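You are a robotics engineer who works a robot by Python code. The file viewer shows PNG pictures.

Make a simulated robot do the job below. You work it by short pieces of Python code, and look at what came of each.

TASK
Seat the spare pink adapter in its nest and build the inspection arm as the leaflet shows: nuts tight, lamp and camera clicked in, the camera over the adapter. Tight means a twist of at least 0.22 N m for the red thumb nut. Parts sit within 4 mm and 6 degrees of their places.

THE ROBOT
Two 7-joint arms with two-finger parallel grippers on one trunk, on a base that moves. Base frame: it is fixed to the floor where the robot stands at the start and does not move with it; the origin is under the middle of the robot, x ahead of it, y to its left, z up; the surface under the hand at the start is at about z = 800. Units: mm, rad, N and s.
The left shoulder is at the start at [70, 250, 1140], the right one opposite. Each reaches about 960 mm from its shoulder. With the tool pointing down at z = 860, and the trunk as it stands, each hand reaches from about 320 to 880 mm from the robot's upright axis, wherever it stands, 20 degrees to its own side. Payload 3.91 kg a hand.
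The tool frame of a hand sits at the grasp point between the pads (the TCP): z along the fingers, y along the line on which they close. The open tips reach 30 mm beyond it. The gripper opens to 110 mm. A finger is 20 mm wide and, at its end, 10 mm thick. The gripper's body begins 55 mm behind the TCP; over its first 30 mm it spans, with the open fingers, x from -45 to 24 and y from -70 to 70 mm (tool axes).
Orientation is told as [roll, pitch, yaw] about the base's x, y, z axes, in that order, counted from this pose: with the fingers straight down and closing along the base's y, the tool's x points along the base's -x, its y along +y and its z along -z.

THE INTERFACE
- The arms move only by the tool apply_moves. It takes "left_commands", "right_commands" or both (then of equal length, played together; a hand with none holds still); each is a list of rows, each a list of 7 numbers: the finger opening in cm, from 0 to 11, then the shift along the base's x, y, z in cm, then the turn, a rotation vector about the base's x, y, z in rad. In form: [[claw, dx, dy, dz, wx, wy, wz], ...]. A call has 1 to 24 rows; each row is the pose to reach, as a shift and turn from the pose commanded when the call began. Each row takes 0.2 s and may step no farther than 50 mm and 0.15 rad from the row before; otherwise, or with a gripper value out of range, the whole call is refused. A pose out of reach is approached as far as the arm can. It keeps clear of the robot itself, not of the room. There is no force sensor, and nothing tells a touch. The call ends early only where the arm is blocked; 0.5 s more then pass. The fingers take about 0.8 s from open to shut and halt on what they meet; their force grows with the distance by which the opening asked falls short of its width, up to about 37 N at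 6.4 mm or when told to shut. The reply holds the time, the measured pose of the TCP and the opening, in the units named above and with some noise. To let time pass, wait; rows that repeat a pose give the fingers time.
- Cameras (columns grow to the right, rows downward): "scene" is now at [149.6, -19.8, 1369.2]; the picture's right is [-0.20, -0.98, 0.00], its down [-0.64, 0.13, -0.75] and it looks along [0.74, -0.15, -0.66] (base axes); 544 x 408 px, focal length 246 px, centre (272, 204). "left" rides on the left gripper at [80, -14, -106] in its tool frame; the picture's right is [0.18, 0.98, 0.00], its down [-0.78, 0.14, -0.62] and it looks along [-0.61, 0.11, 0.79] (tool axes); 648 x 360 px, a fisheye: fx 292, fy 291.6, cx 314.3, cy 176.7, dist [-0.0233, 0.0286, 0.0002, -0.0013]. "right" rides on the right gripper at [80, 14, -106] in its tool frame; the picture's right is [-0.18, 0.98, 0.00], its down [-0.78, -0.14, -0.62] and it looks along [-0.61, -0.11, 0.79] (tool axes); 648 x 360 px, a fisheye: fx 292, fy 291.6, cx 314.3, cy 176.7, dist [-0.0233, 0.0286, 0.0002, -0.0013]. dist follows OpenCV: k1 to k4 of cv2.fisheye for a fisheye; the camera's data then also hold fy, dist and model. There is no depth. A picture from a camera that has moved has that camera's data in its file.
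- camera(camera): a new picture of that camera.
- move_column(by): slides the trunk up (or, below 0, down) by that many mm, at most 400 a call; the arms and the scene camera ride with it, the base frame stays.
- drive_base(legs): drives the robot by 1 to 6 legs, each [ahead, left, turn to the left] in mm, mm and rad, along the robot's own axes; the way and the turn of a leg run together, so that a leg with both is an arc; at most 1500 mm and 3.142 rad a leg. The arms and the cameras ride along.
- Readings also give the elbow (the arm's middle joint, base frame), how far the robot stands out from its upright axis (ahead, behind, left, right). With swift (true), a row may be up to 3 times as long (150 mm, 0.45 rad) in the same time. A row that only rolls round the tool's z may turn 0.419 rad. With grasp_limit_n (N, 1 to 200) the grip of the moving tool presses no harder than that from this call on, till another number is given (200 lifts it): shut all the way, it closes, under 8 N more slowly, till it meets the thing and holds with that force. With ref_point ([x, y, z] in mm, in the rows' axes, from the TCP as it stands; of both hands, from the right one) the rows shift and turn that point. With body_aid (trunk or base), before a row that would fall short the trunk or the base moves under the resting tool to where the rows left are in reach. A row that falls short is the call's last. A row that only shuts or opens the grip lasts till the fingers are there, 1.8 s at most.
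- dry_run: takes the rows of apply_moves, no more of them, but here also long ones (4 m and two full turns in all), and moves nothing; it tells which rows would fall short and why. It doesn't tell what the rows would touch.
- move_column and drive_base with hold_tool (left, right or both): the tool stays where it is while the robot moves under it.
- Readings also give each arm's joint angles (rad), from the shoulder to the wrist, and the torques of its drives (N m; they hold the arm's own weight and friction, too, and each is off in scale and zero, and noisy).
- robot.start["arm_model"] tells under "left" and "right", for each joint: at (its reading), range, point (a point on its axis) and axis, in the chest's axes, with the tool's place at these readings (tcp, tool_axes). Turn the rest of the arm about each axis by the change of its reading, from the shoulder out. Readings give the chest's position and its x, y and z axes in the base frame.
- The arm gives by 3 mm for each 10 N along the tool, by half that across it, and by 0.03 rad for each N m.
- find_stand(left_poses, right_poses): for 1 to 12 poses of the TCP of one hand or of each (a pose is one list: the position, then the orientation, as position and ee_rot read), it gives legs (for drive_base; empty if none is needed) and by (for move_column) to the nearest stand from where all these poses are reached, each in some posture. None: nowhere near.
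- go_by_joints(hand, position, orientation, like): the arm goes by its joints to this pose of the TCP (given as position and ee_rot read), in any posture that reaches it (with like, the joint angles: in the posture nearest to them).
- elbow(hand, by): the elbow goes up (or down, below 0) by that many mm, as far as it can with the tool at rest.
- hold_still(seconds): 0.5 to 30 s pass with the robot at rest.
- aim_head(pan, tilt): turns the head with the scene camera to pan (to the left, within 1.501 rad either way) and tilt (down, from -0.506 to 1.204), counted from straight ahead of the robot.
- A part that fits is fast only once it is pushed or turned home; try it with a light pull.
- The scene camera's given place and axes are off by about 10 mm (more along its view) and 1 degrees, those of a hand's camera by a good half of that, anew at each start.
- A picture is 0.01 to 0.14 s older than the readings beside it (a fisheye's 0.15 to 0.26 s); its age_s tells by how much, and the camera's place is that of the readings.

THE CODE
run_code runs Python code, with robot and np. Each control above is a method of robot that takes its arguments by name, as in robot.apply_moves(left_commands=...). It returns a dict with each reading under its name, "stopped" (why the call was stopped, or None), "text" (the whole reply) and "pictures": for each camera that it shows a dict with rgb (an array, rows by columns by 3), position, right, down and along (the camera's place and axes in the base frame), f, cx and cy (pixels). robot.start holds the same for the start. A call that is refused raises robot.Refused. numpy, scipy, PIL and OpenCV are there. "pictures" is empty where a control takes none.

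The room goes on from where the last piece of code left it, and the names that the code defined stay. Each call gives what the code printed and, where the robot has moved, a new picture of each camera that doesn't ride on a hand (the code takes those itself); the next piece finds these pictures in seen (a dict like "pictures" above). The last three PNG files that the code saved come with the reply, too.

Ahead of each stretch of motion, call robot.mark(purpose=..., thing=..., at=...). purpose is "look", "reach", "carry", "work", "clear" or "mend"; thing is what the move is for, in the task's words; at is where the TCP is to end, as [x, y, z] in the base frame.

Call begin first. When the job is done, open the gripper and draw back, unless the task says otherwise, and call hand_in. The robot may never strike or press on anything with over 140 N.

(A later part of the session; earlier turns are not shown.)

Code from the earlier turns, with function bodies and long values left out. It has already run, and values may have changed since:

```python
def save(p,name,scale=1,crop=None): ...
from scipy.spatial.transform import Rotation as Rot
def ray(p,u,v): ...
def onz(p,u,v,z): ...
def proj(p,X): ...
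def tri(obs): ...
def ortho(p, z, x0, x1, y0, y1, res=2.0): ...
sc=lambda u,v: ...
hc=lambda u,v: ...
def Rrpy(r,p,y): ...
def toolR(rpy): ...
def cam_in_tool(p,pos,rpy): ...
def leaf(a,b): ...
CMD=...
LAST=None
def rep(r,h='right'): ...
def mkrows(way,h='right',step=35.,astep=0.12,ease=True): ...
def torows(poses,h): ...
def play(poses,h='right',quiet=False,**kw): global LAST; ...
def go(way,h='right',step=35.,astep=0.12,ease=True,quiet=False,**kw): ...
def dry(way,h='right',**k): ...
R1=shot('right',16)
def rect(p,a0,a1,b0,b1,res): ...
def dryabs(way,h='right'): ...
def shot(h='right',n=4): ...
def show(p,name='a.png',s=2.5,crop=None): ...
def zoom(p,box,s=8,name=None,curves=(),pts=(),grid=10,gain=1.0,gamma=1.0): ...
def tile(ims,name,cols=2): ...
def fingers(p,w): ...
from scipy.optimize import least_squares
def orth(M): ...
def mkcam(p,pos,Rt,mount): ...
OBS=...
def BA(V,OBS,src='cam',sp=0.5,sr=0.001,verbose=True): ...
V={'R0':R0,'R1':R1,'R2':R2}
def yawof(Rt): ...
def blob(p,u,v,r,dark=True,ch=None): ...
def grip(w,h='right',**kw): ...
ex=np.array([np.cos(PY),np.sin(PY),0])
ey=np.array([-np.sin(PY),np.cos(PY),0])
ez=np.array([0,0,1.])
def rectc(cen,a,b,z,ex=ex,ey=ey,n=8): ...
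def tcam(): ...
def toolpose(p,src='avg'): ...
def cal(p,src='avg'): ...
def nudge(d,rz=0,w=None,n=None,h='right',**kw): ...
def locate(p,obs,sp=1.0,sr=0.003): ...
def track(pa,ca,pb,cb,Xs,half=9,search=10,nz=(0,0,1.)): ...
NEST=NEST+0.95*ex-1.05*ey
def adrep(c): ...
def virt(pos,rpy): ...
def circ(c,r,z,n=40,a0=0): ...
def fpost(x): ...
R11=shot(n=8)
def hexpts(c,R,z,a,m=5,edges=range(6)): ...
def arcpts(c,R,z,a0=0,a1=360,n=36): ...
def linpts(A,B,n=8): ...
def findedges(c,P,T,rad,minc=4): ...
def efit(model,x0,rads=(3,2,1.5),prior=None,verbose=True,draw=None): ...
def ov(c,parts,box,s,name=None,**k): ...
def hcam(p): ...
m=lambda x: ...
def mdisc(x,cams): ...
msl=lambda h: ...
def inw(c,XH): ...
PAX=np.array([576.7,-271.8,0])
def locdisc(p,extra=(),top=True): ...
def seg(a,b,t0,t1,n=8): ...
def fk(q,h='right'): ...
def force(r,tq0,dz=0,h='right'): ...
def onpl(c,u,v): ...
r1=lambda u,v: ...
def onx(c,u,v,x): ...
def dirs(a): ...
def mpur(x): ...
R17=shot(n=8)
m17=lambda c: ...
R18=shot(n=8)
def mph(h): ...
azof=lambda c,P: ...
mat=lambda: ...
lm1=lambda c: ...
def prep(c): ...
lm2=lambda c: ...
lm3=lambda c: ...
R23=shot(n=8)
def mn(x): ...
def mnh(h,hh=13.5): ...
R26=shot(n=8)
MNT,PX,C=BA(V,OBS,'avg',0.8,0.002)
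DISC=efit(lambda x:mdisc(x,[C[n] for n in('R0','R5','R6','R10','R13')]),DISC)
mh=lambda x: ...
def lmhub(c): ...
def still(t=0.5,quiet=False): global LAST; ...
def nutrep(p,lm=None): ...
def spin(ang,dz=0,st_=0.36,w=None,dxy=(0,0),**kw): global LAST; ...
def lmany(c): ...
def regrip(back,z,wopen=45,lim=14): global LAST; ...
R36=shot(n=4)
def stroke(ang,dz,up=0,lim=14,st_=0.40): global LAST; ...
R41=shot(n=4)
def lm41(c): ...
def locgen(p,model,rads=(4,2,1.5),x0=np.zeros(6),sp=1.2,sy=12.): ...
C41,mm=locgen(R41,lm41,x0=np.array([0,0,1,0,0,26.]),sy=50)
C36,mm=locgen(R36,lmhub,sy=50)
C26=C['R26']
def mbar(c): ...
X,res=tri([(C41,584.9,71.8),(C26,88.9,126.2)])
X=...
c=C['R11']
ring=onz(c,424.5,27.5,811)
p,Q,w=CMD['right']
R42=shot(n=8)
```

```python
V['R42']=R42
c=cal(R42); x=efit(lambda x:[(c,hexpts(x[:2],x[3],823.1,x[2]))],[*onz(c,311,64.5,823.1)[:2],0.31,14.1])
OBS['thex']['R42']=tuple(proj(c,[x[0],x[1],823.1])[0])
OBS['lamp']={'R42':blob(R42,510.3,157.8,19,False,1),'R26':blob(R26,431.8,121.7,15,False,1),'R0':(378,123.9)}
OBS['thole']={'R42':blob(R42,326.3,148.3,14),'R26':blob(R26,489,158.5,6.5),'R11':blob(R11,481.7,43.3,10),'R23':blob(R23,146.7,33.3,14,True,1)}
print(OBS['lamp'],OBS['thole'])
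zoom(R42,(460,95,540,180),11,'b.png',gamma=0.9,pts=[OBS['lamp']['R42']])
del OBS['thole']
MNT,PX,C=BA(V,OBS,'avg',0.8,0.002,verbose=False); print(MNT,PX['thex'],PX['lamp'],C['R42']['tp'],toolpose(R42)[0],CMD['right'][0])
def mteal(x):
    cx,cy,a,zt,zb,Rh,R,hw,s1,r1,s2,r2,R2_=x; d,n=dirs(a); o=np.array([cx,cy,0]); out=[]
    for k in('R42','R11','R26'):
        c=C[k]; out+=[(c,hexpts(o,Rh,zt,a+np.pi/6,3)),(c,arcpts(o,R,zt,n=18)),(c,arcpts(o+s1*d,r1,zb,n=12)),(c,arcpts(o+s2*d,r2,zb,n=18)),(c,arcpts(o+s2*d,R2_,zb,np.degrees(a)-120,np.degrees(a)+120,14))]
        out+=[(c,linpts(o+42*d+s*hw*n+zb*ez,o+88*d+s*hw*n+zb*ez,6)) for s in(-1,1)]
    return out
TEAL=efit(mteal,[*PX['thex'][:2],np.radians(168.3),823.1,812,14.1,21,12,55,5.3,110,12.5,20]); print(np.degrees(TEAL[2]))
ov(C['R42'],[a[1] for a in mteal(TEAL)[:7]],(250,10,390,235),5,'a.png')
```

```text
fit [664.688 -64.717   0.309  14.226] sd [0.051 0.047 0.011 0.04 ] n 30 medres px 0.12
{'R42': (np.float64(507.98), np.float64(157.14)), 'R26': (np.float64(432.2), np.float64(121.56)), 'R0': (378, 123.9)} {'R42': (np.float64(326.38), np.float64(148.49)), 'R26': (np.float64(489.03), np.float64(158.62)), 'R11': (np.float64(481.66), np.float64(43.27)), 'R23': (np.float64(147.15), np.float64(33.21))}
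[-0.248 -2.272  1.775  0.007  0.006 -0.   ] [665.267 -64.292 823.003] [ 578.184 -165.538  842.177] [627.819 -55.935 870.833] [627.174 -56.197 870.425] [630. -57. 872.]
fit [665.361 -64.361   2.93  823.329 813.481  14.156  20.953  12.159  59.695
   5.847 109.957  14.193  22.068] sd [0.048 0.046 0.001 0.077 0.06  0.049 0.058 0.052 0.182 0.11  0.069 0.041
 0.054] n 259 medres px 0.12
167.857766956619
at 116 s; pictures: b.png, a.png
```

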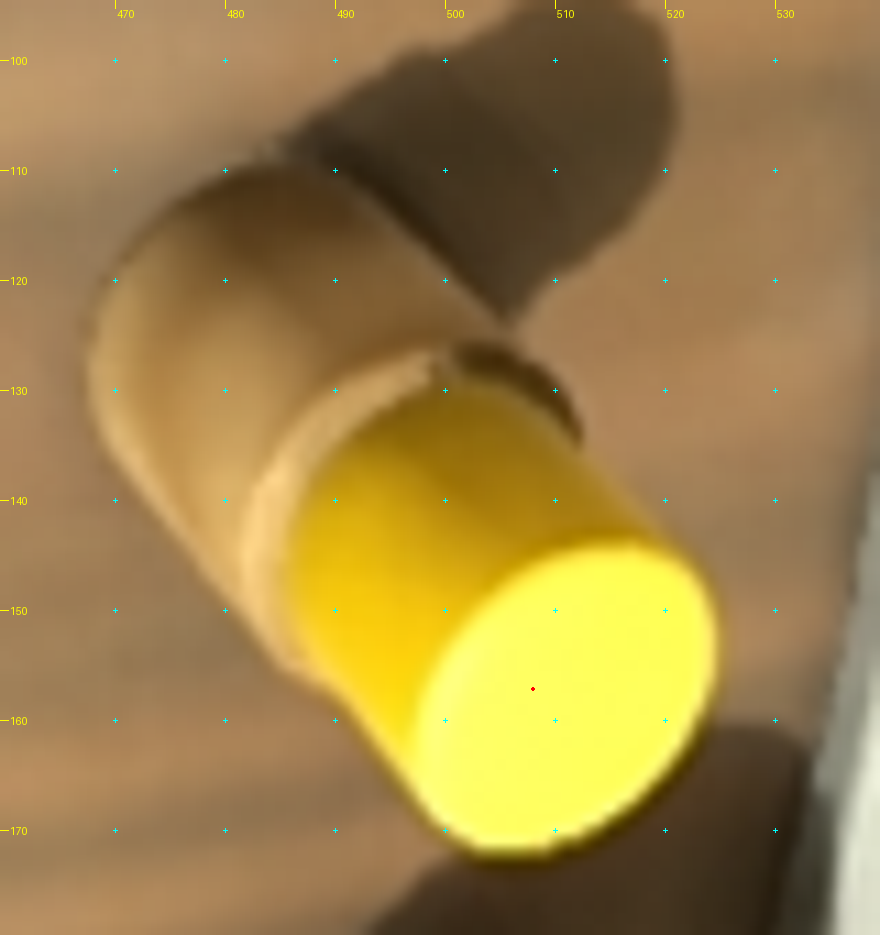

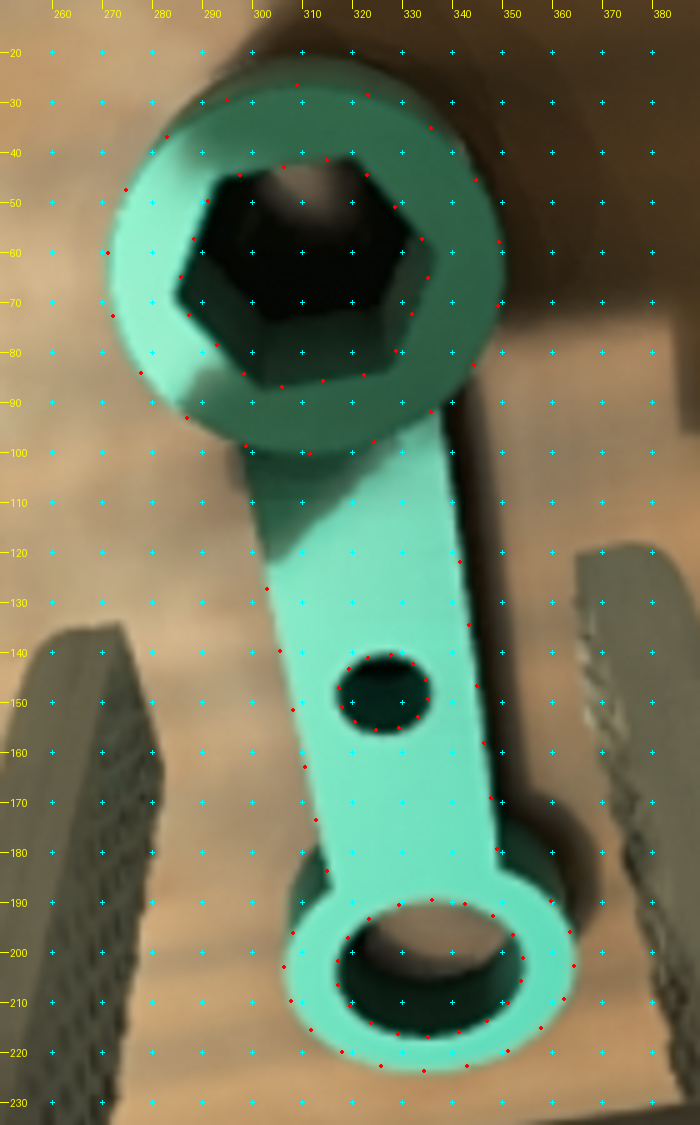

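```python
del OBS['lamp']
p,Q,w=CMD['right']
go([(p+[1,-0.5,-38.3],[0,0,TEAL[2]-0.003],38)],step=16)
grip(0,grasp_limit_n=200)
R43=shot(n=8); h=hcam(R43)
def mth(h):
    def m(x):
        d,n=dirs(x[2]); o=np.array([x[0],x[1],0])
        return [(h,hexpts(o,14.16,x[3],x[2]+np.pi/6)),(h,arcpts(o,20.95,x[3])),(h,arcpts(x[4:6],20.95,x[3]-24.1,130,230,12)),(h,arcpts(o+59.8*d,5.9,x[3]-9.9+x[6],n=14))]
    return m
p0=onz(h,310,92,-9); TH=efit(mth(h),[*p0[:2],0,-9,*p0[:2],0],rads=(5,3,2,1.5),prior=lambda x:[x[6]/0.5])
ov(h,[a[1] for a in mth(h)(TH)],(245,20,400,245),5,'a.png')
```

```text
t 117.2 pos [628.0, -56.2, 833.9] rot [0.0, 0.001, 2.927] w 38.0 stop None
  q [1.41, 0.379, -1.58, 1.487, -1.717, 1.489, 1.332] tq [20.53, -0.06, 11.12, 2.39, 0.2, 0.1, -0.06]
t 118.3 pos [627.9, -56.1, 833.8] rot [0.0, 0.001, 2.927] w 23.0 stop None
  q [1.41, 0.379, -1.58, 1.487, -1.717, 1.489, 1.332] tq [20.35, 0.41, 11.77, 2.74, 0.08, 0.05, -0.05]
fit [-37.789   0.032   0.002  -9.965 -37.953  -0.145   0.055] sd [0.068 0.033 0.003 0.148 0.062 0.108 0.204] n 90 medres px 0.16
at 118 s; pictures: scene, a.png
```

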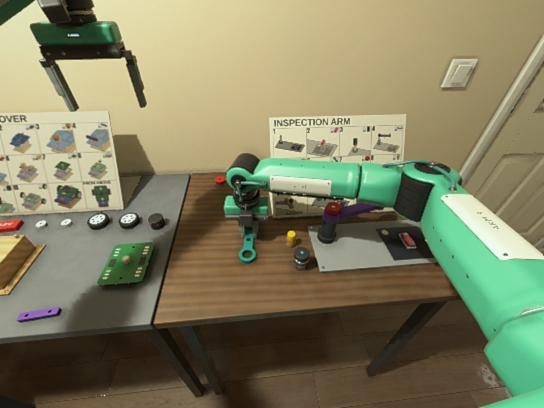

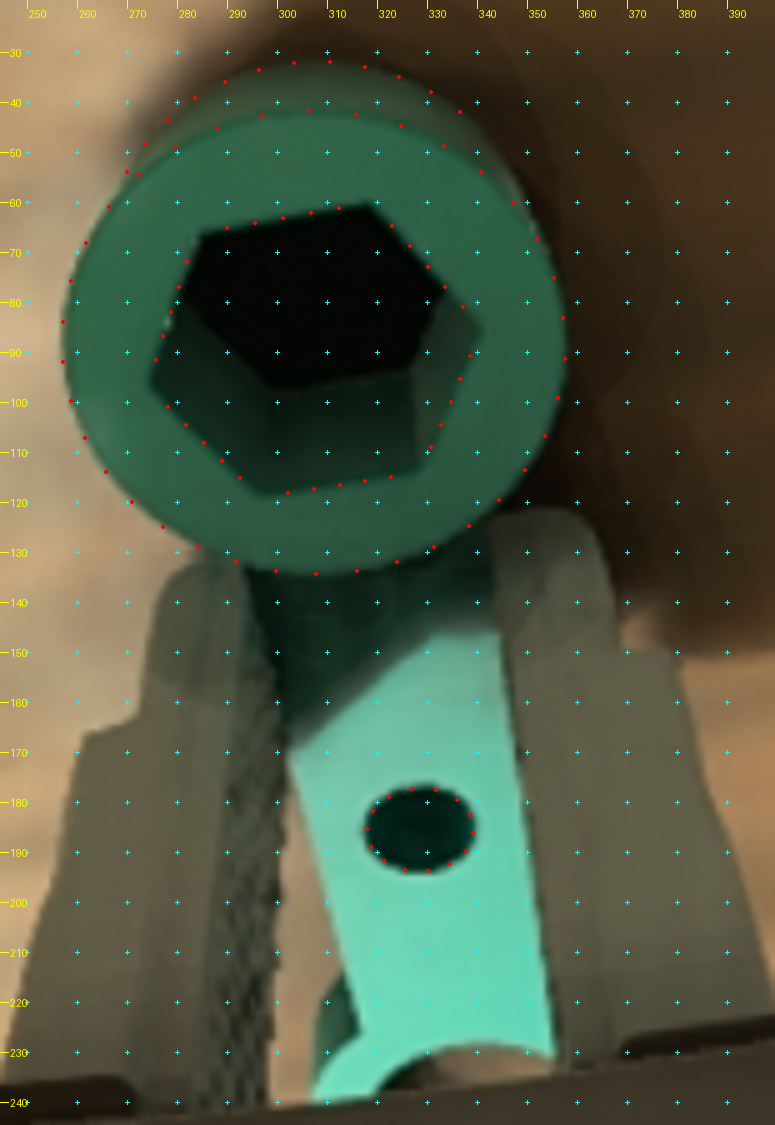

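```python
ST2=np.array([598.2,-420.2,0]); YT=np.radians(-140.8)-TH[2]
tgt=ST2-Rrpy(0,0,YT)@[TH[0],TH[1],0]; tgt[2]=986; print(tgt)
robot.mark(purpose='carry',thing='teal link',at=[float(tgt[0]),float(tgt[1]),936])
p,Q,w=CMD['right']
go([(p+[0,0,45],None,None),([612,-140,975],[0,0,-3.15],None),([585,-290,1000],[0,0,-2.8],None),(tgt+[2,18,8],[0,0,YT-0.03],None),(tgt+[1,0,0],[0,0,YT],None)],step=36)
still(quiet=True)
R44=shot(n=8); show(R44,'a.png',3)
```

```text
[ 568.852 -444.005  986.   ]
t 122.4 pos [569.0, -441.4, 985.4] rot [-0.003, -0.003, -2.464] w 23.0 stop None
  q [1.576, 1.18, -1.433, 1.719, -1.55, 1.71, -0.138] tq [14.26, -0.34, 11.77, 0.5, 0.05, 0.17, 0.04]
at 123 s; pictures: scene, a.png
```

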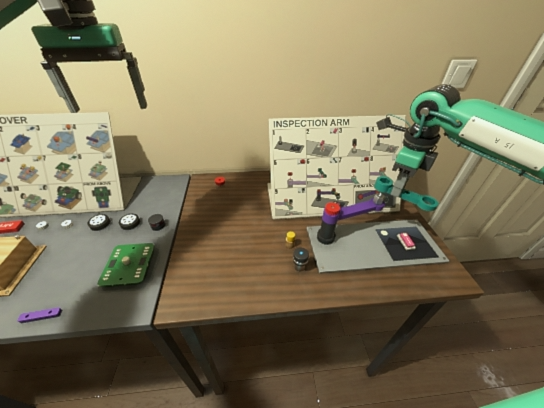

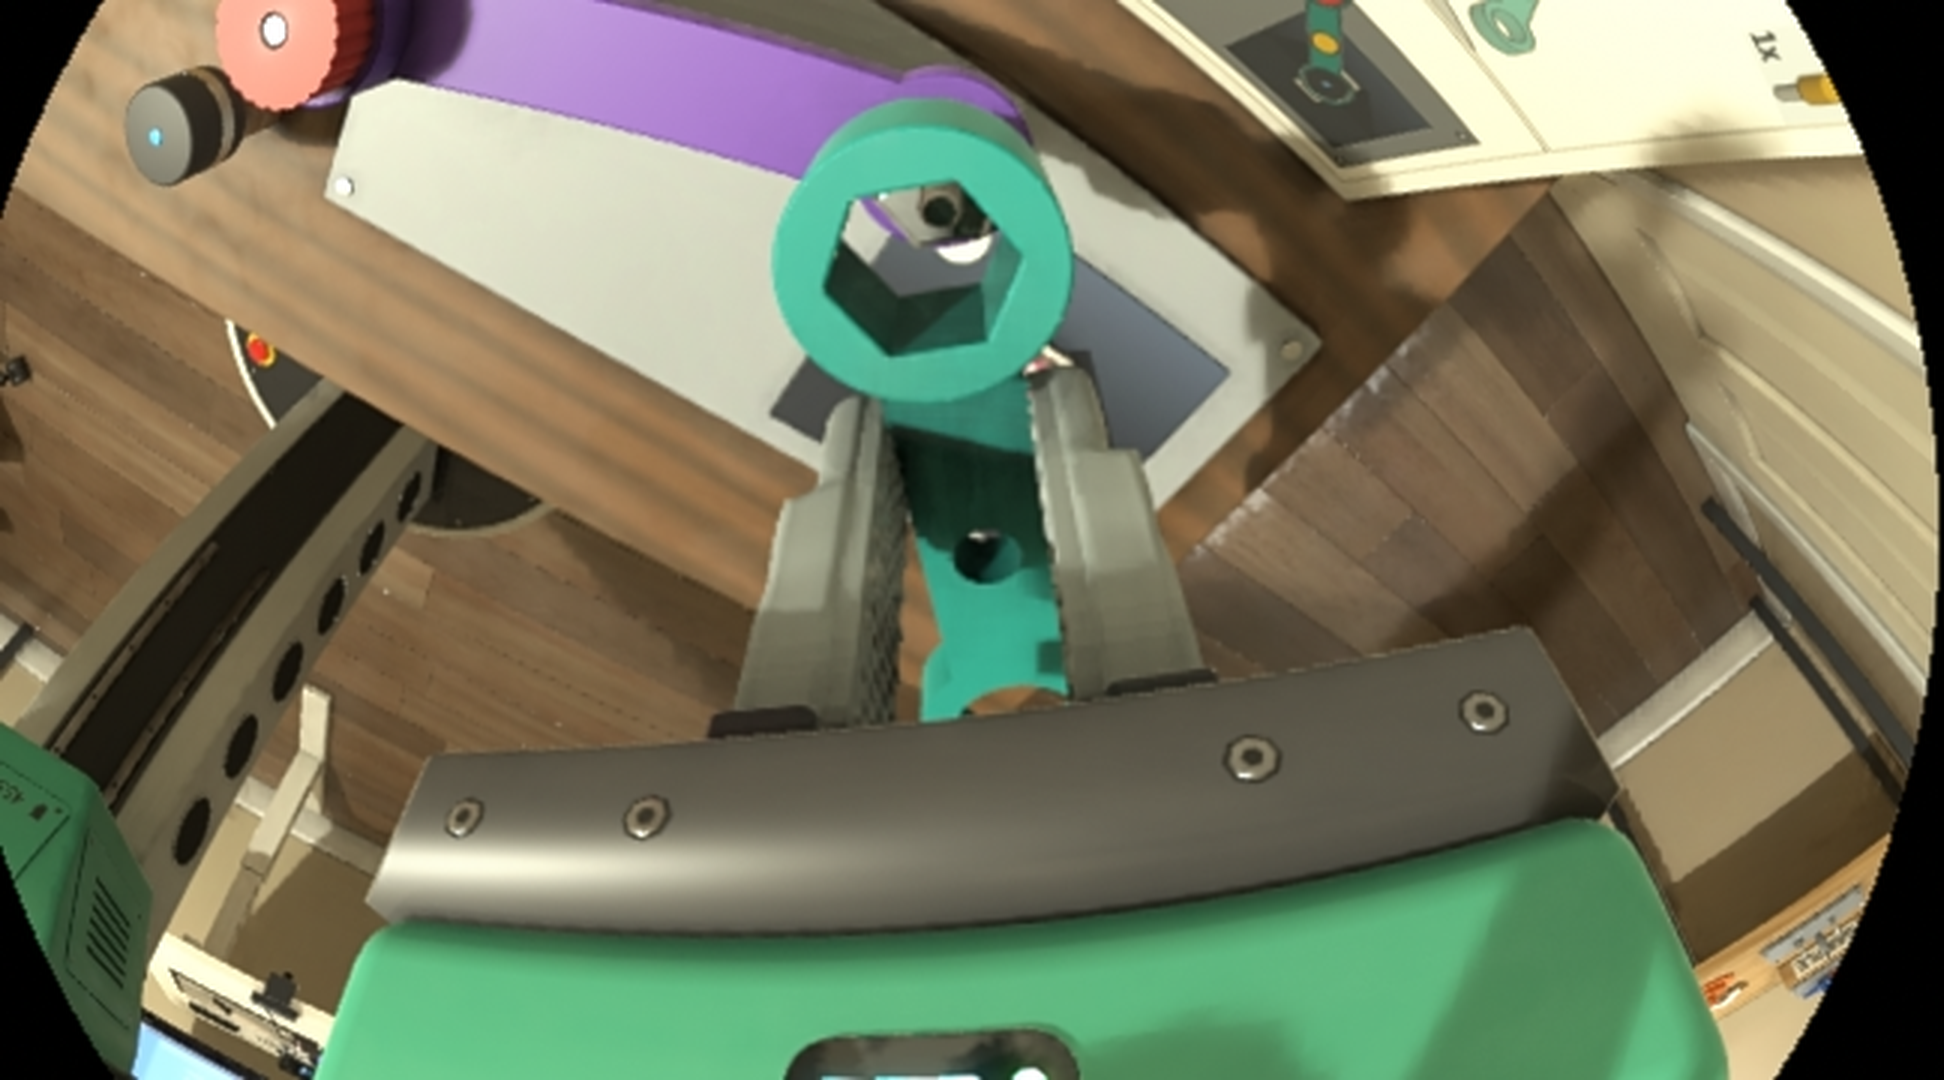

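```python
V['R44']=R44
tile([zoom(R44,(95,50,125,80),14),zoom(R44,(242,122,272,152),14),zoom(R44,(395,108,425,138),14),zoom(R44,(425,98,455,128),14)],'b.png',4)
zoom(R44,(275,15,350,105),13,'a.png',gamma=0.8)
```

```text
at 123 s; pictures: b.png, a.png
```

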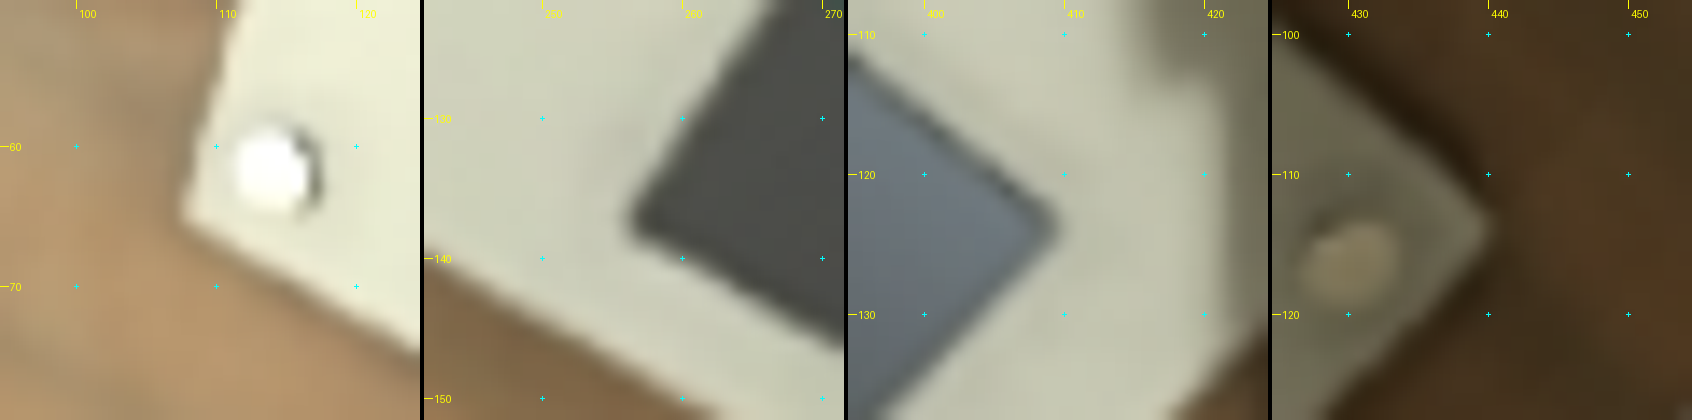

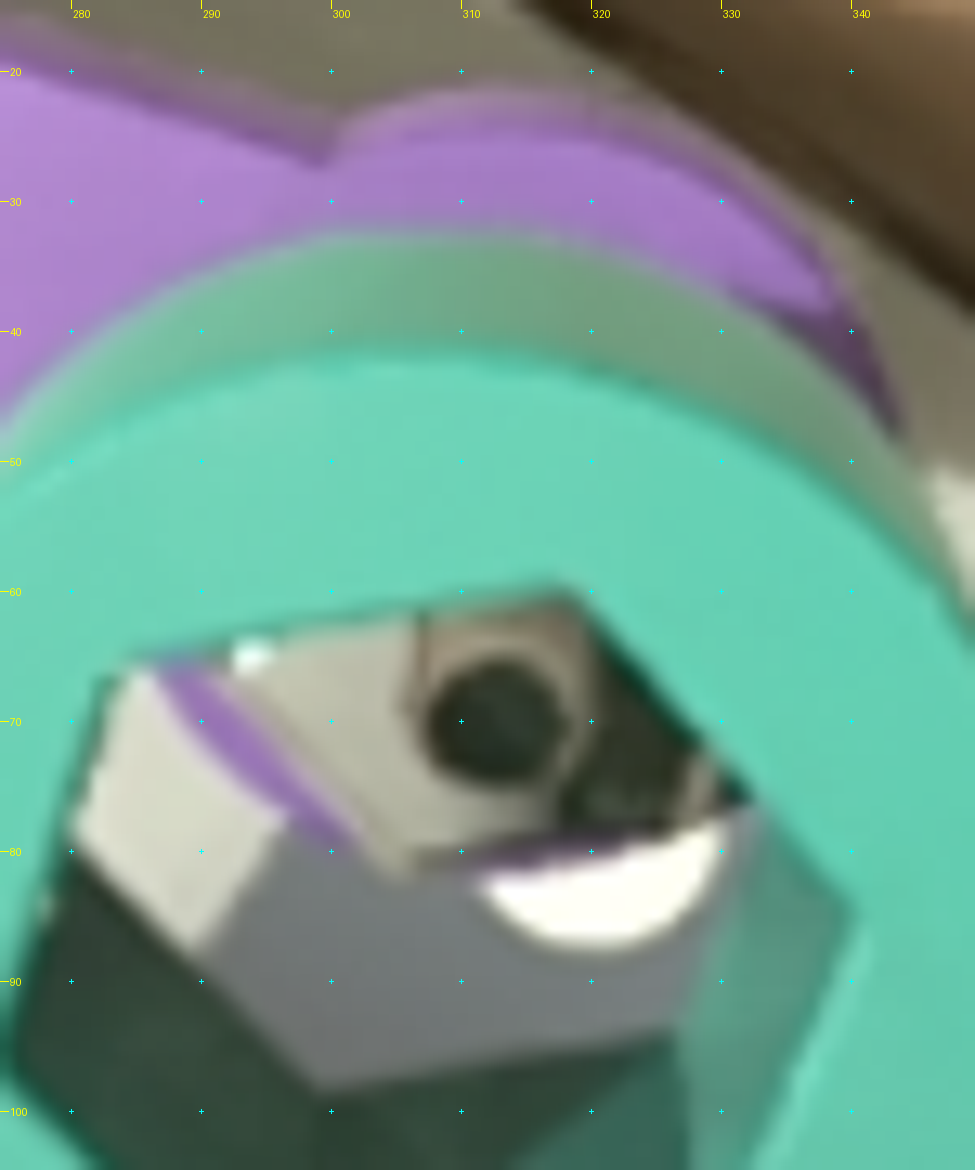

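```python
for k,uv in {'plNL':(107.2,65.4),'mNL':(256,138),'mFR':(409.8,123.9),'plFR':(440.6,114.0),'camdot':blob(R44,51.3,45.3,5,False,2)}.items(): OBS[k]['R44']=uv
OBS['stud']['R44']=blob(R44,91,9.7,6,False,2) if False else (91.0,9.8)
MNT,PX,C=BA(V,OBS,'avg',0.8,0.002,verbose=False); print(MNT,PX['stud'],PX['plFR'],C['R44']['tp'],toolpose(R44)[0],CMD['right'][0])
print([np.degrees(np.arctan2(*(PX[a]-PX[b])[1::-1])).round(2) for a,b in(('plFL','plFR'),('plNL','plNR'),('mFL','mFR'),('mNL','mNR'),('plFL','plNL'),('plFR','plNR'))])
c=C['R44']
X,res=tri([(c,312.7,70.1),(C41,584.9,71.8)]); print(X,res)
ST2=onz(c,312.7,70.1,940.8); print(ST2,np.hypot(*(ST2-PAX)[:2]),np.degrees(np.arctan2(*(ST2-PAX)[1::-1]))); ST2[2]=0
TH=efit(mth(hcam(R44)),TH,prior=lambda x:[x[6]/0.5])
def trep(c): print('hub bottom',inw(c,[TH[0],TH[1],TH[3]-24.1])-ST2,'rpy',yawof(c['tR']),'ang',np.degrees(yawof(c['tR'])[2]+TH[2]),'ring',inw(c,[TH[0]+110*np.cos(TH[2]),TH[1]+110*np.sin(TH[2]),TH[3]-10])-NEST)
trep(c)
print('nest',NEST,(PX['niFL']+PX['niFR'])/2-23.0*ex)
```

```text
[-0.279 -2.373  1.825  0.006  0.006 -0.   ] [ 576.566 -271.35   926.895] [ 592.45  -586.231  805.904] [ 569.758 -441.552  986.213] [ 568.938 -441.314  985.908] [ 569.852 -444.005  986.   ]
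[np.float64(83.96), np.float64(83.87), np.float64(83.99), np.float64(83.99), np.float64(-6.13), np.float64(-6.62)]
[ 598.524 -420.241  940.818] [array([-0.,  0.]), array([ 0., -0.])]
[ 598.532 -420.246  940.8  ] 150.0424608217181 -81.63339556476546
fit [-37.704  -0.208   0.003 -10.623 -37.846  -0.268   0.949] sd [0.083 0.052 0.002 0.19  0.068 0.127 0.177] n 91 medres px 0.26
hub bottom [  0.303   2.498 951.354] rpy [-0.001 -0.004 -2.462] ang -140.93169013093538 ring [  0.11    2.428 965.852]
nest [ 513.373 -489.484    0.   ] [ 513.497 -489.252  815.323]
at 123 s; pictures: none, as the robot has not moved
```

```python
p,Q,w=CMD['right']
play([(p+[0,-1.6,-d],Q,w) for d in (4,12,18,20.5,20.5)])
TQ0=np.array(LAST['right_joint torques'])
R45=shot(n=6)
lm4=lambda c:[seg('plNL','plNR',0.1,0.5,12),seg('mFL','mFR',0.6,0.95,6),seg('mFR','mNR',0.04,0.35,6),seg('plFR','plNR',0.03,0.4,6),seg('plFL','plFR',0.75,0.97,6),seg('mNL','mFL',0.02,0.15,3)]
c,mm=locgen(R45,lm4); trep(c)
zoom(R45,(265,15,355,115),10,'a.png',gamma=0.8,curves=[proj(c,circ(ST2,12.26,926.8,6,np.radians(8.4))),proj(c,circ(ST2,3.0,940.8))])
ov(c,mm,(60,0,480,200),3,'b.png')
```

```text
t 124.4 pos [567.8, -444.2, 965.3] rot [-0.003, -0.003, -2.464] w 23.0 stop None
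  q [1.543, 1.189, -1.442, 1.723, -1.567, 1.674, -0.145] tq [13.99, 0.42, 11.96, 0.77, 0.18, 0.12, -0.04]
fit [-0.297 -1.176 -0.57  -1.007 -0.806  0.994] sd [0.393 0.497 0.339 2.198 2.04  1.743] n 45 medres px 0.12
hub bottom [ -2.054  -1.31  930.195] rpy [-0.001 -0.002 -2.462] ang -140.89143210243347 ring [ -2.214  -1.452 944.538]
at 124 s; pictures: scene, a.png, b.png
```

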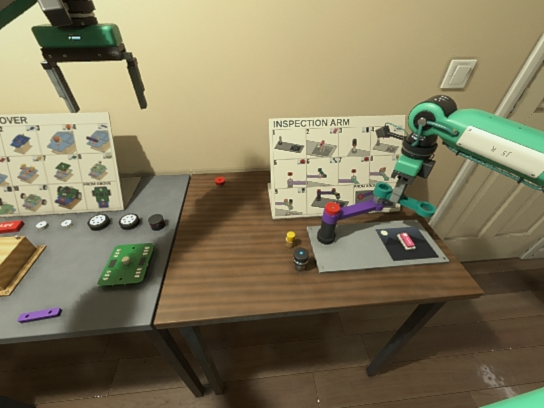

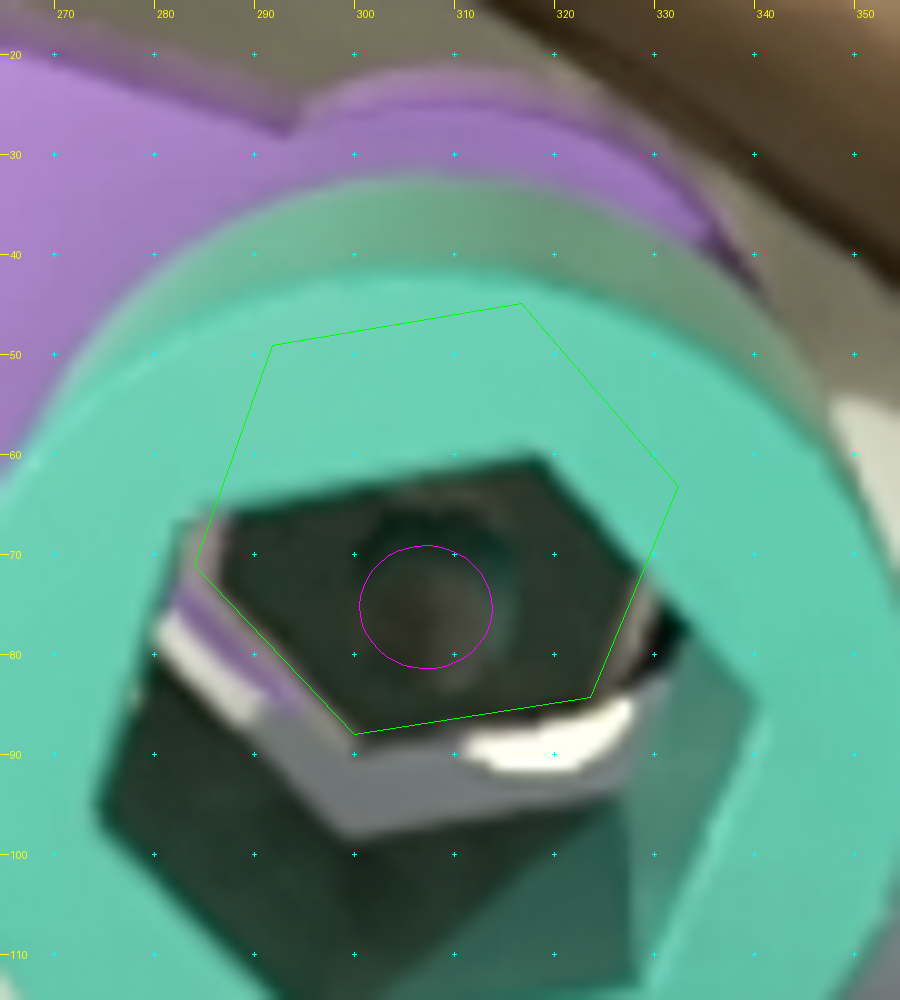

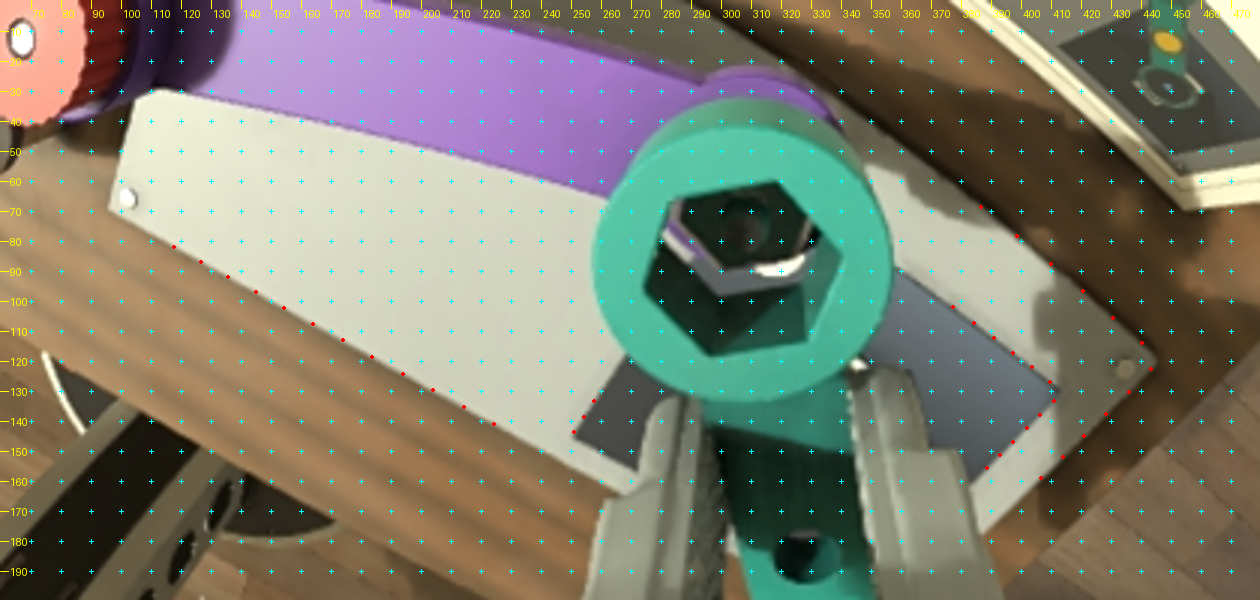

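```python
p,Q,w=CMD['right']
play([(p+[1.5,0.9,-d],Q,w) for d in (0,1.5,5,9,13,13)])
print(force(LAST,TQ0,-30))
R46=shot(n=6); c,mm=locgen(R46,lm4); x=efit(mth(hcam(R46)),TH,prior=lambda x:[x[6]/0.5]); trep(c)
zoom(R46,(265,15,355,115),8,'a.png',gamma=0.8,curves=[proj(c,circ(ST2,12.26,926.8,6,np.radians(8.4))),proj(c,circ(ST2,3.0,940.8))])
```

```text
t 125.9 pos [569.6, -444.4, 952.4] rot [-0.007, -0.005, -2.457] w 23.0 stop None
  q [1.518, 1.187, -1.447, 1.719, -1.576, 1.649, -0.154] tq [13.88, 0.27, 11.9, 0.75, -0.36, -0.45, 0.04]
(array([-3.4,  0.7,  1.6]), 0.08)
fit [-0.916 -0.67  -0.846  0.227 -0.554 -0.38 ] sd [0.353 0.404 0.301 1.855 1.972 1.577] n 45 medres px 0.11
fit [-37.756  -0.211   0.003 -10.569 -37.886  -0.199   0.967] sd [0.074 0.047 0.002 0.18  0.062 0.102 0.185] n 91 medres px 0.23
hub bottom [ -1.879  -0.735 917.334] rpy [-0.005 -0.003 -2.458] ang -140.66865055522777 ring [ -1.726  -1.239 931.782]
at 126 s; pictures: scene, a.png
```

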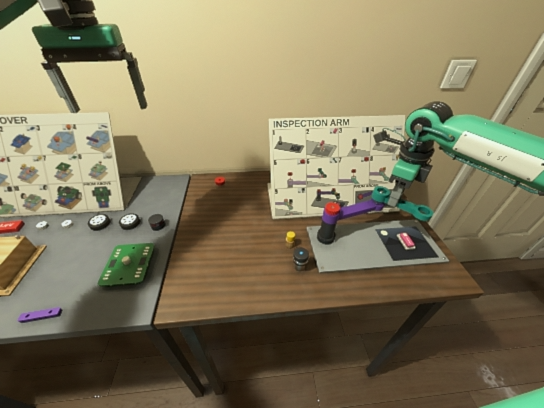

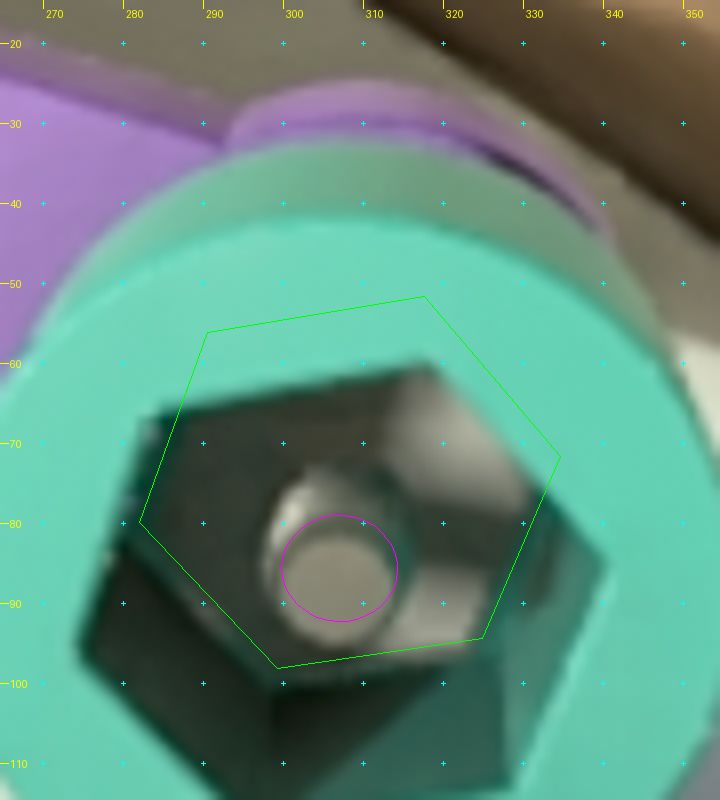

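```python
p,Q,w=CMD['right']
play([(p+[-0.6,0.1,-d],Q,w) for d in (3,8,12,14.5,16,16)])
print(force(LAST,TQ0,-30))
R47=shot(n=6); c,mm=locgen(R47,lm4); x=efit(mth(hcam(R47)),TH,prior=lambda x:[x[6]/0.5]); trep(c)
zoom(R47,(255,15,365,140),7,'a.png',gamma=0.8,curves=[proj(c,circ(ST2,12.26,926.8,6,np.radians(8.4))),proj(c,circ(ST2,3.0,940.8))])
```

```text
t 127.2 pos [568.9, -444.3, 936.8] rot [0.001, 0.0, -2.463] w 23.0 stop None
  q [1.492, 1.192, -1.454, 1.731, -1.597, 1.616, -0.141] tq [13.81, 0.61, 11.75, 2.72, 0.7, -0.13, -0.14]
(array([ 0.4, -2.5,  0.4]), -0.1)
fit [-1.188 -0.689 -0.023 -0.531 -0.39   2.535] sd [0.316 0.392 0.276 1.898 1.92  1.656] n 44 medres px 0.12
fit [-37.735  -0.223   0.001 -10.725 -37.841  -0.179   1.062] sd [0.071 0.049 0.002 0.178 0.062 0.101 0.182] n 91 medres px 0.23
hub bottom [ -2.085  -0.719 901.602] rpy [ 0.002 -0.    -2.461] ang -140.83046069404165 ring [ -2.22   -0.936 915.729]
at 127 s; pictures: scene, a.png
```

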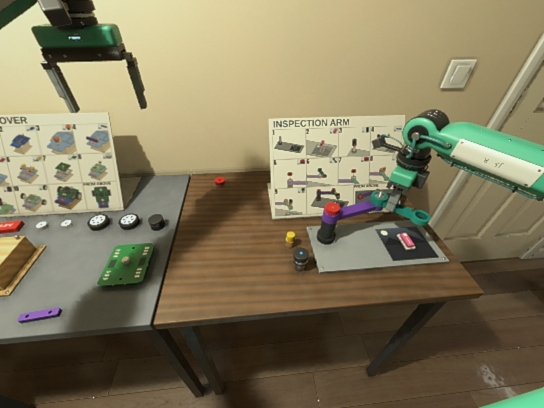

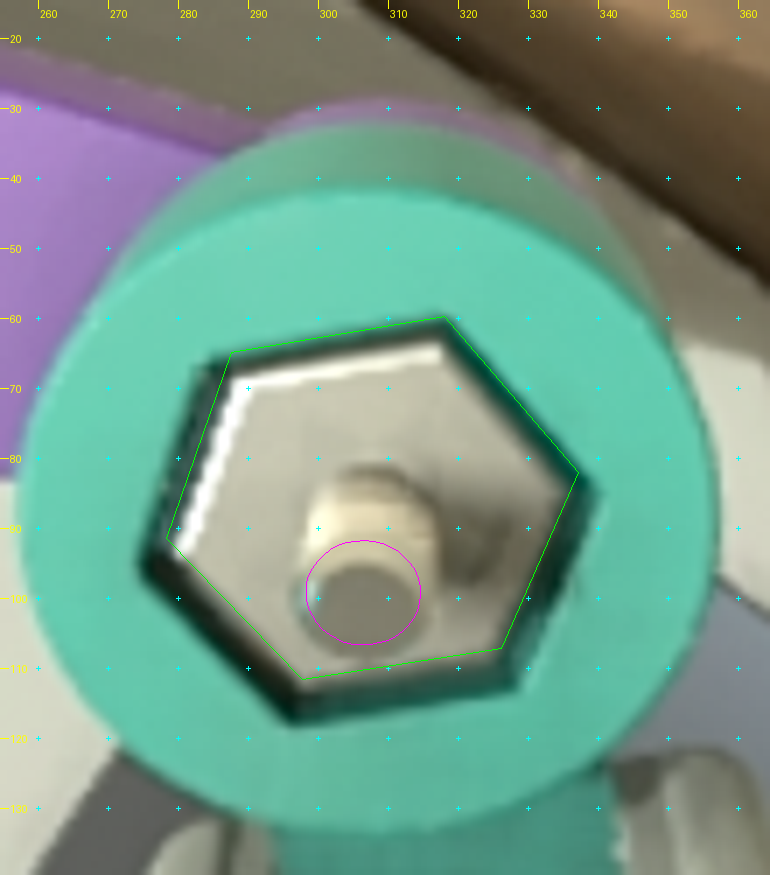

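```python
t3=lambda u,v:((u+.5)/3-.5,(v+.5)/3-.5)
c=C['R17']
for uv in [(1586,648),(1700,612),(1820,568)]:
    X=onz(c,*t3(*uv),799); print('wall R17',X,((X-PX['nut2'])@ex).round(1))
c=cal(R18)
for uv in [(1620,760),(1690,730),(1800,690)]:
    X=onz(c,*t3(*uv),799); print('wall R18',X,((X-PX['nut2'])@ex).round(1))
c=C['R23']
for uv in [(85,735),(250,815),(370,875)]:
    X=onz(c,*t3(*uv),799); print('wall R23',X,((X-PX['nut2'])@ex).round(1))
print(PX['nut2'],LAST['robot x, y, heading'],LAST['stands out'],LAST['chest position'])
poses=[[920,13,832,0,0,-0.108],[920,13,900,0,0,-0.108],[598,-420,975,0,0,0.0],[578,-165,852,0,0,-1.5],[500,-170,870,0,0,-1.5],[513,-489,990,0,0,-2.4]]
print(robot.find_stand(right_poses=poses)['text'])
print(robot.find_stand(right_poses=poses[:2])['text'])
zoom(R17,(420,160,648,240),6,'a.png')
```

```text
wall R17 [1002.191  125.402  799.   ] 69.8
wall R17 [1007.644  188.373  799.   ] 68.4
wall R17 [1012.626  267.776  799.   ] 64.8
wall R18 [1000.285   93.643  799.   ] 71.3
wall R18 [1000.102  125.731  799.   ] 67.7
wall R18 [1008.855  186.728  799.   ] 69.8
wall R23 [ 950.973 -335.74   799.   ] 68.7
wall R23 [ 961.016 -216.602  799.   ] 65.8
wall R23 [ 980.523 -147.554  799.   ] 77.7
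[919.759  12.889 812.348] [0.2, 2.1, -0.001] [736.0, 290.0, 488.0, 689.0] [4.7, -2.0, 1123.0]
legs: [[150.0, 225.0, 0.0], [0.0, 0.0, 0.524]]
by: 100.0
legs: [[150.0, 0.0, 0.0], [0.0, 0.0, 0.524]]
by: 0.0
at 127 s; pictures: scene, a.png
```

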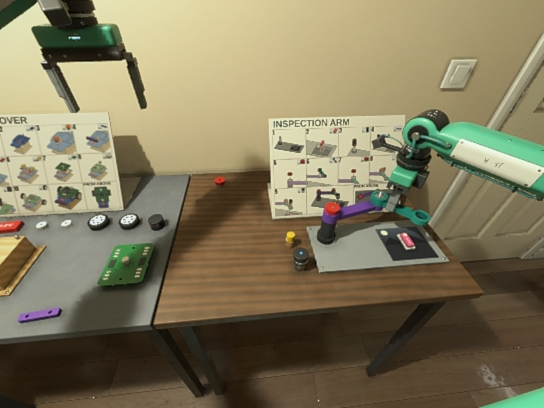

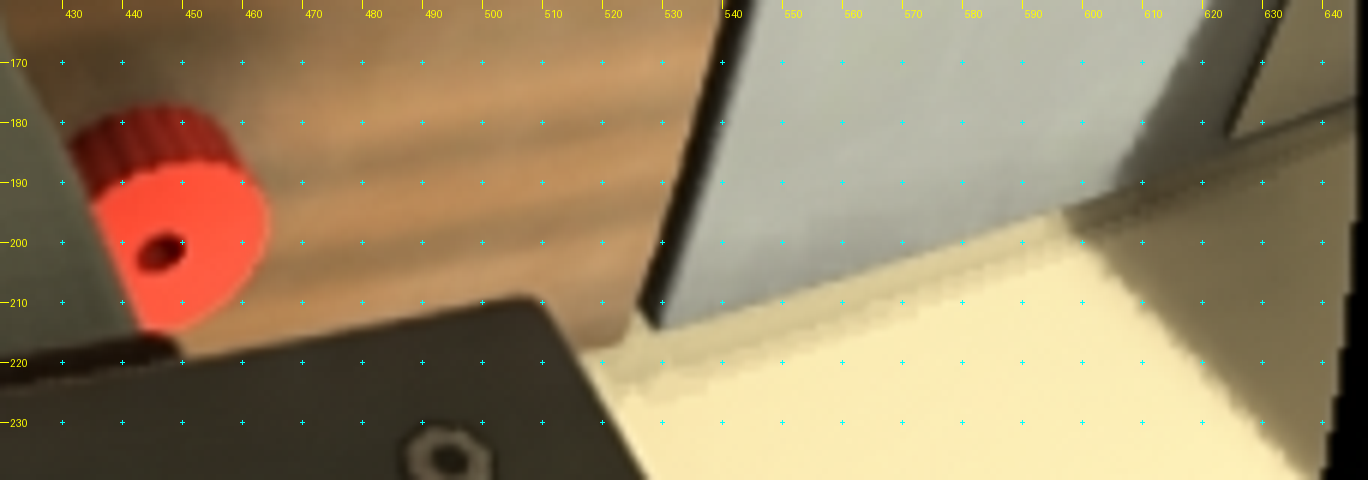

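```python
S4=shot('scene',8)
tile([zoom(S4,(430,50,490,110),11),zoom(R1,(75,250,135,320),9)],'a.png')
tile([zoom(S4,(285,195,345,280),8),zoom(S4,(365,210,460,280),8),zoom(S4,(200,168,260,200),8),zoom(S4,(170,370,240,408),8)],'b.png')
```

```text
at 127 s; pictures: a.png, b.png
```

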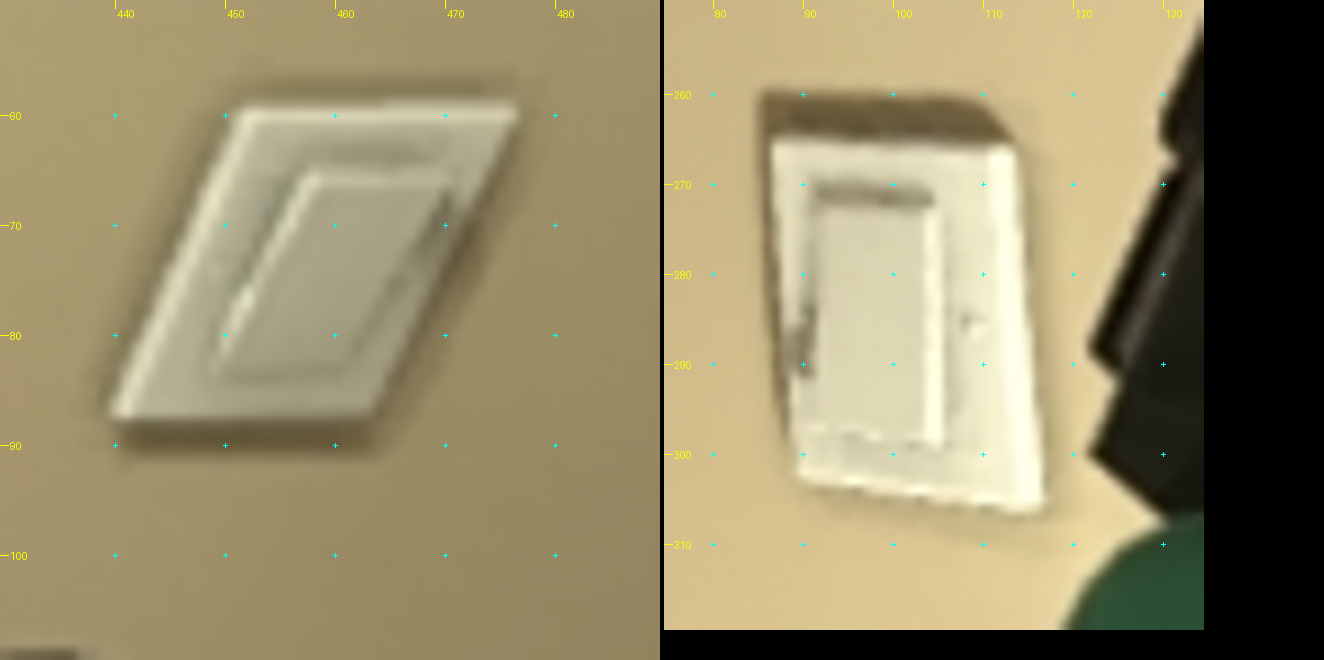

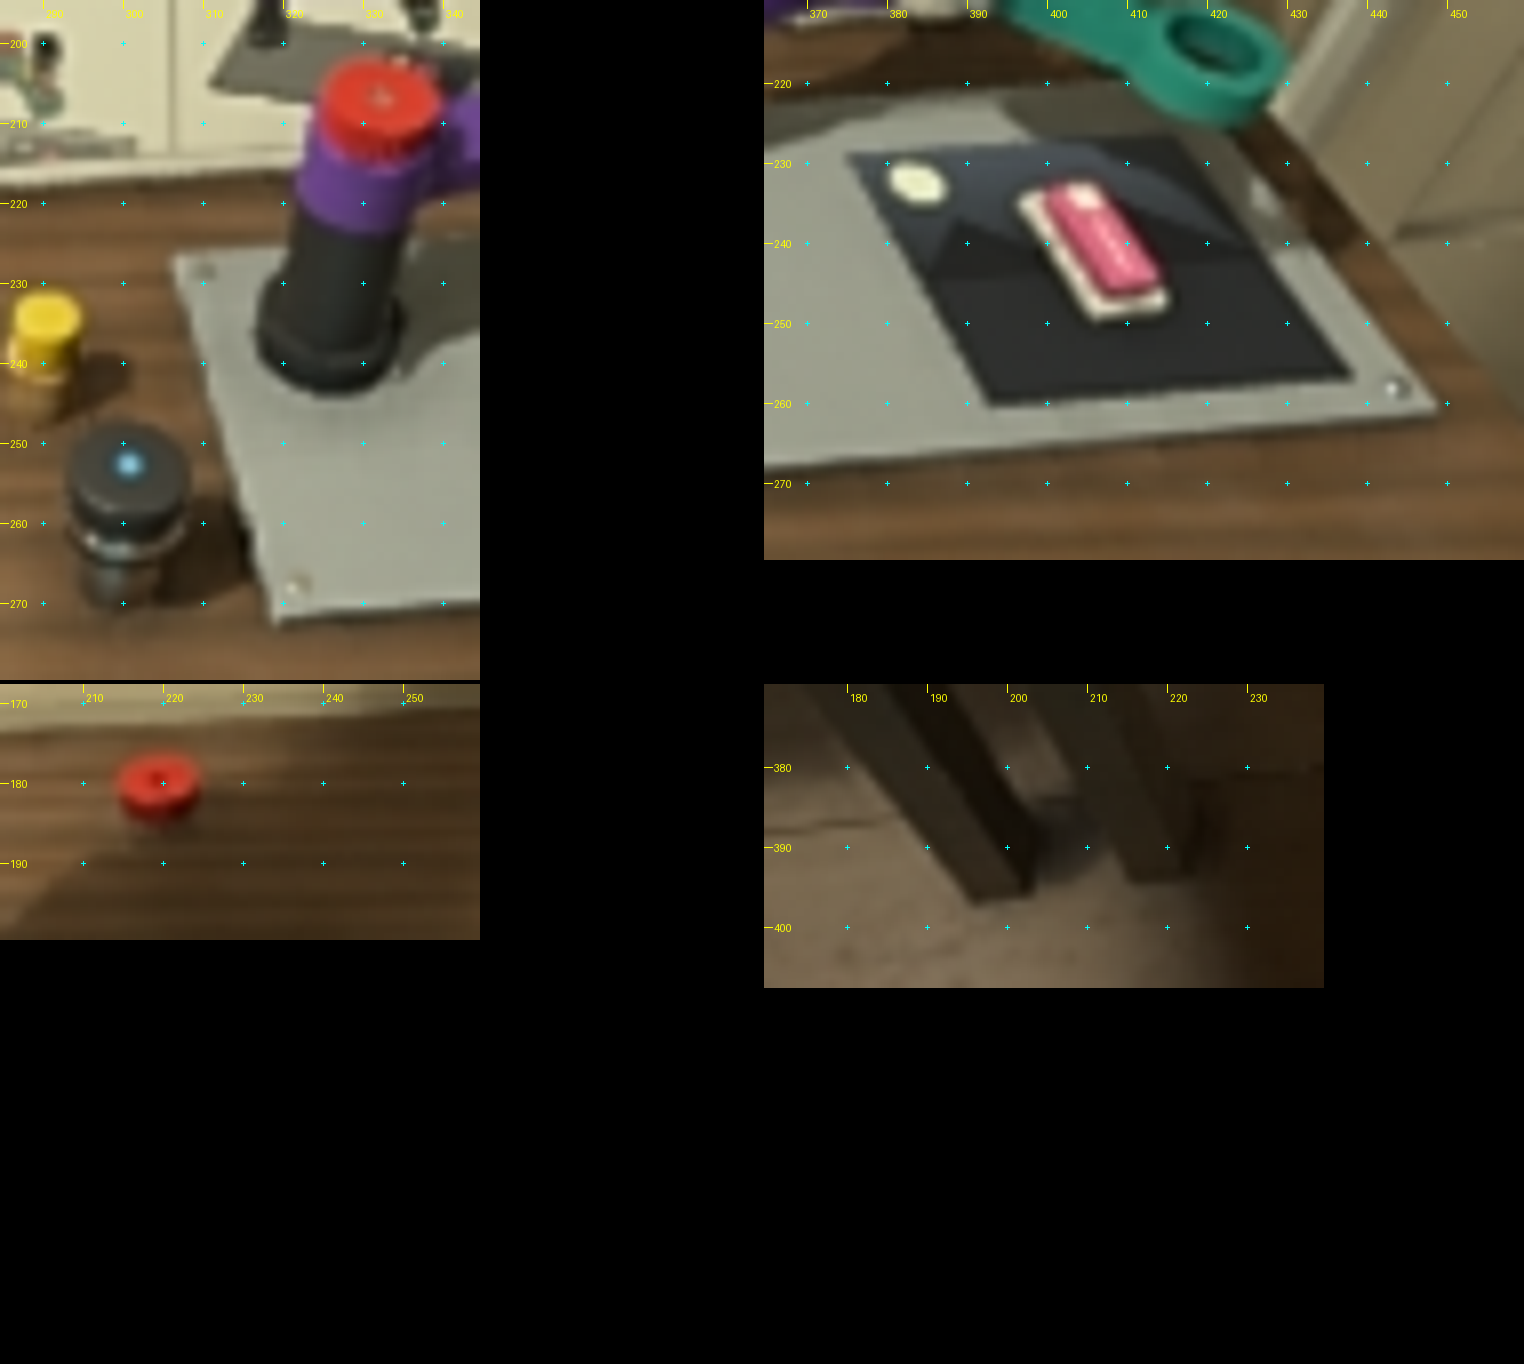

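```python
so=[('camdot',(300.7,252.6)),('stud',(332.3,206.9)),('plFL',(305.8,226.3)),('plNL',(318.8,272.2)),('moon',(383.8,232.5)),('mFL',(374.4,228.6)),('mNL',(392.6,260.3)),('mNR',(438.7,256.8)),('plNR',(449.3,260.8)),('nut2',(219.3,179.3))]
def mks(x,p=S4):
    q=dict(p); M=Rot.from_rotvec(x[3:]/1000).as_matrix()@orth(np.stack([p['right'],p['down'],p['along']],1)); q['position']=p['position']+x[:3]; q['right'],q['down'],q['along']=M.T; return q
s=least_squares(lambda x:np.concatenate([(proj(mks(x),PX[k])[0]-uv)/0.3 for k,uv in so]+[x[:3]/10,x[3:]/17]),np.zeros(6)); print(s.x,(s.fun*0.3).round(1)); SC=mks(s.x)
for a,b in [((450.8,58.7),(117.3,307.2)),((439.2,87.8),(113.7,265.5)),((463.5,87.6),(86.3,264.8)),((477,58.5),(89,303))]:
    X,res=tri([(SC,*a),(C['R1'],*b)]); print(X,res,((X-PX['nut2'])@ex).round(1))
for uv in [(215,394.6),(223,393.6),(203,396.2),(370,376)]: print('leg',onz(SC,*uv,0))
print('left hand',LAST['left_position'],((np.array(LAST['left_position'])-PX['nut2'])@ex))
```

```text
[-0.288  2.272 -2.492 -9.704  7.148 -6.774] [-0.2  0.1 -0.5  0.   0.3  0.2  0.2 -0.5 -0.1 -0.1  0.5  0.3  0.4  0.2
  0.  -0.1 -0.4  0.1 -0.2 -0.1 -0.   0.1 -0.1 -0.2  0.1 -0.1]
[ 898.915 -758.171 1185.861] [array([0.3, 0.1]), array([0.4, 0.1])] 62.6
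[ 898.739 -760.098 1099.804] [array([-0.1, -0. ]), array([-0.1, -0.1])] 62.6
[ 883.995 -842.731 1100.692] [array([-0.1, -0.1]), array([-0.2, -0.1])] 56.9
[ 888.561 -846.886 1185.491] [array([0.3, 0.2]), array([0.5, 0.2])] 61.8
leg [451.152 159.532   0.   ]
leg [447.505 124.863   0.   ]
leg [456.225 211.184   0.   ]
leg [ 373.977 -546.156    0.   ]
left hand [677.3, 186.5, 1200.9] -259.7903434565683
at 127 s; pictures: none, as the robot has not moved
```

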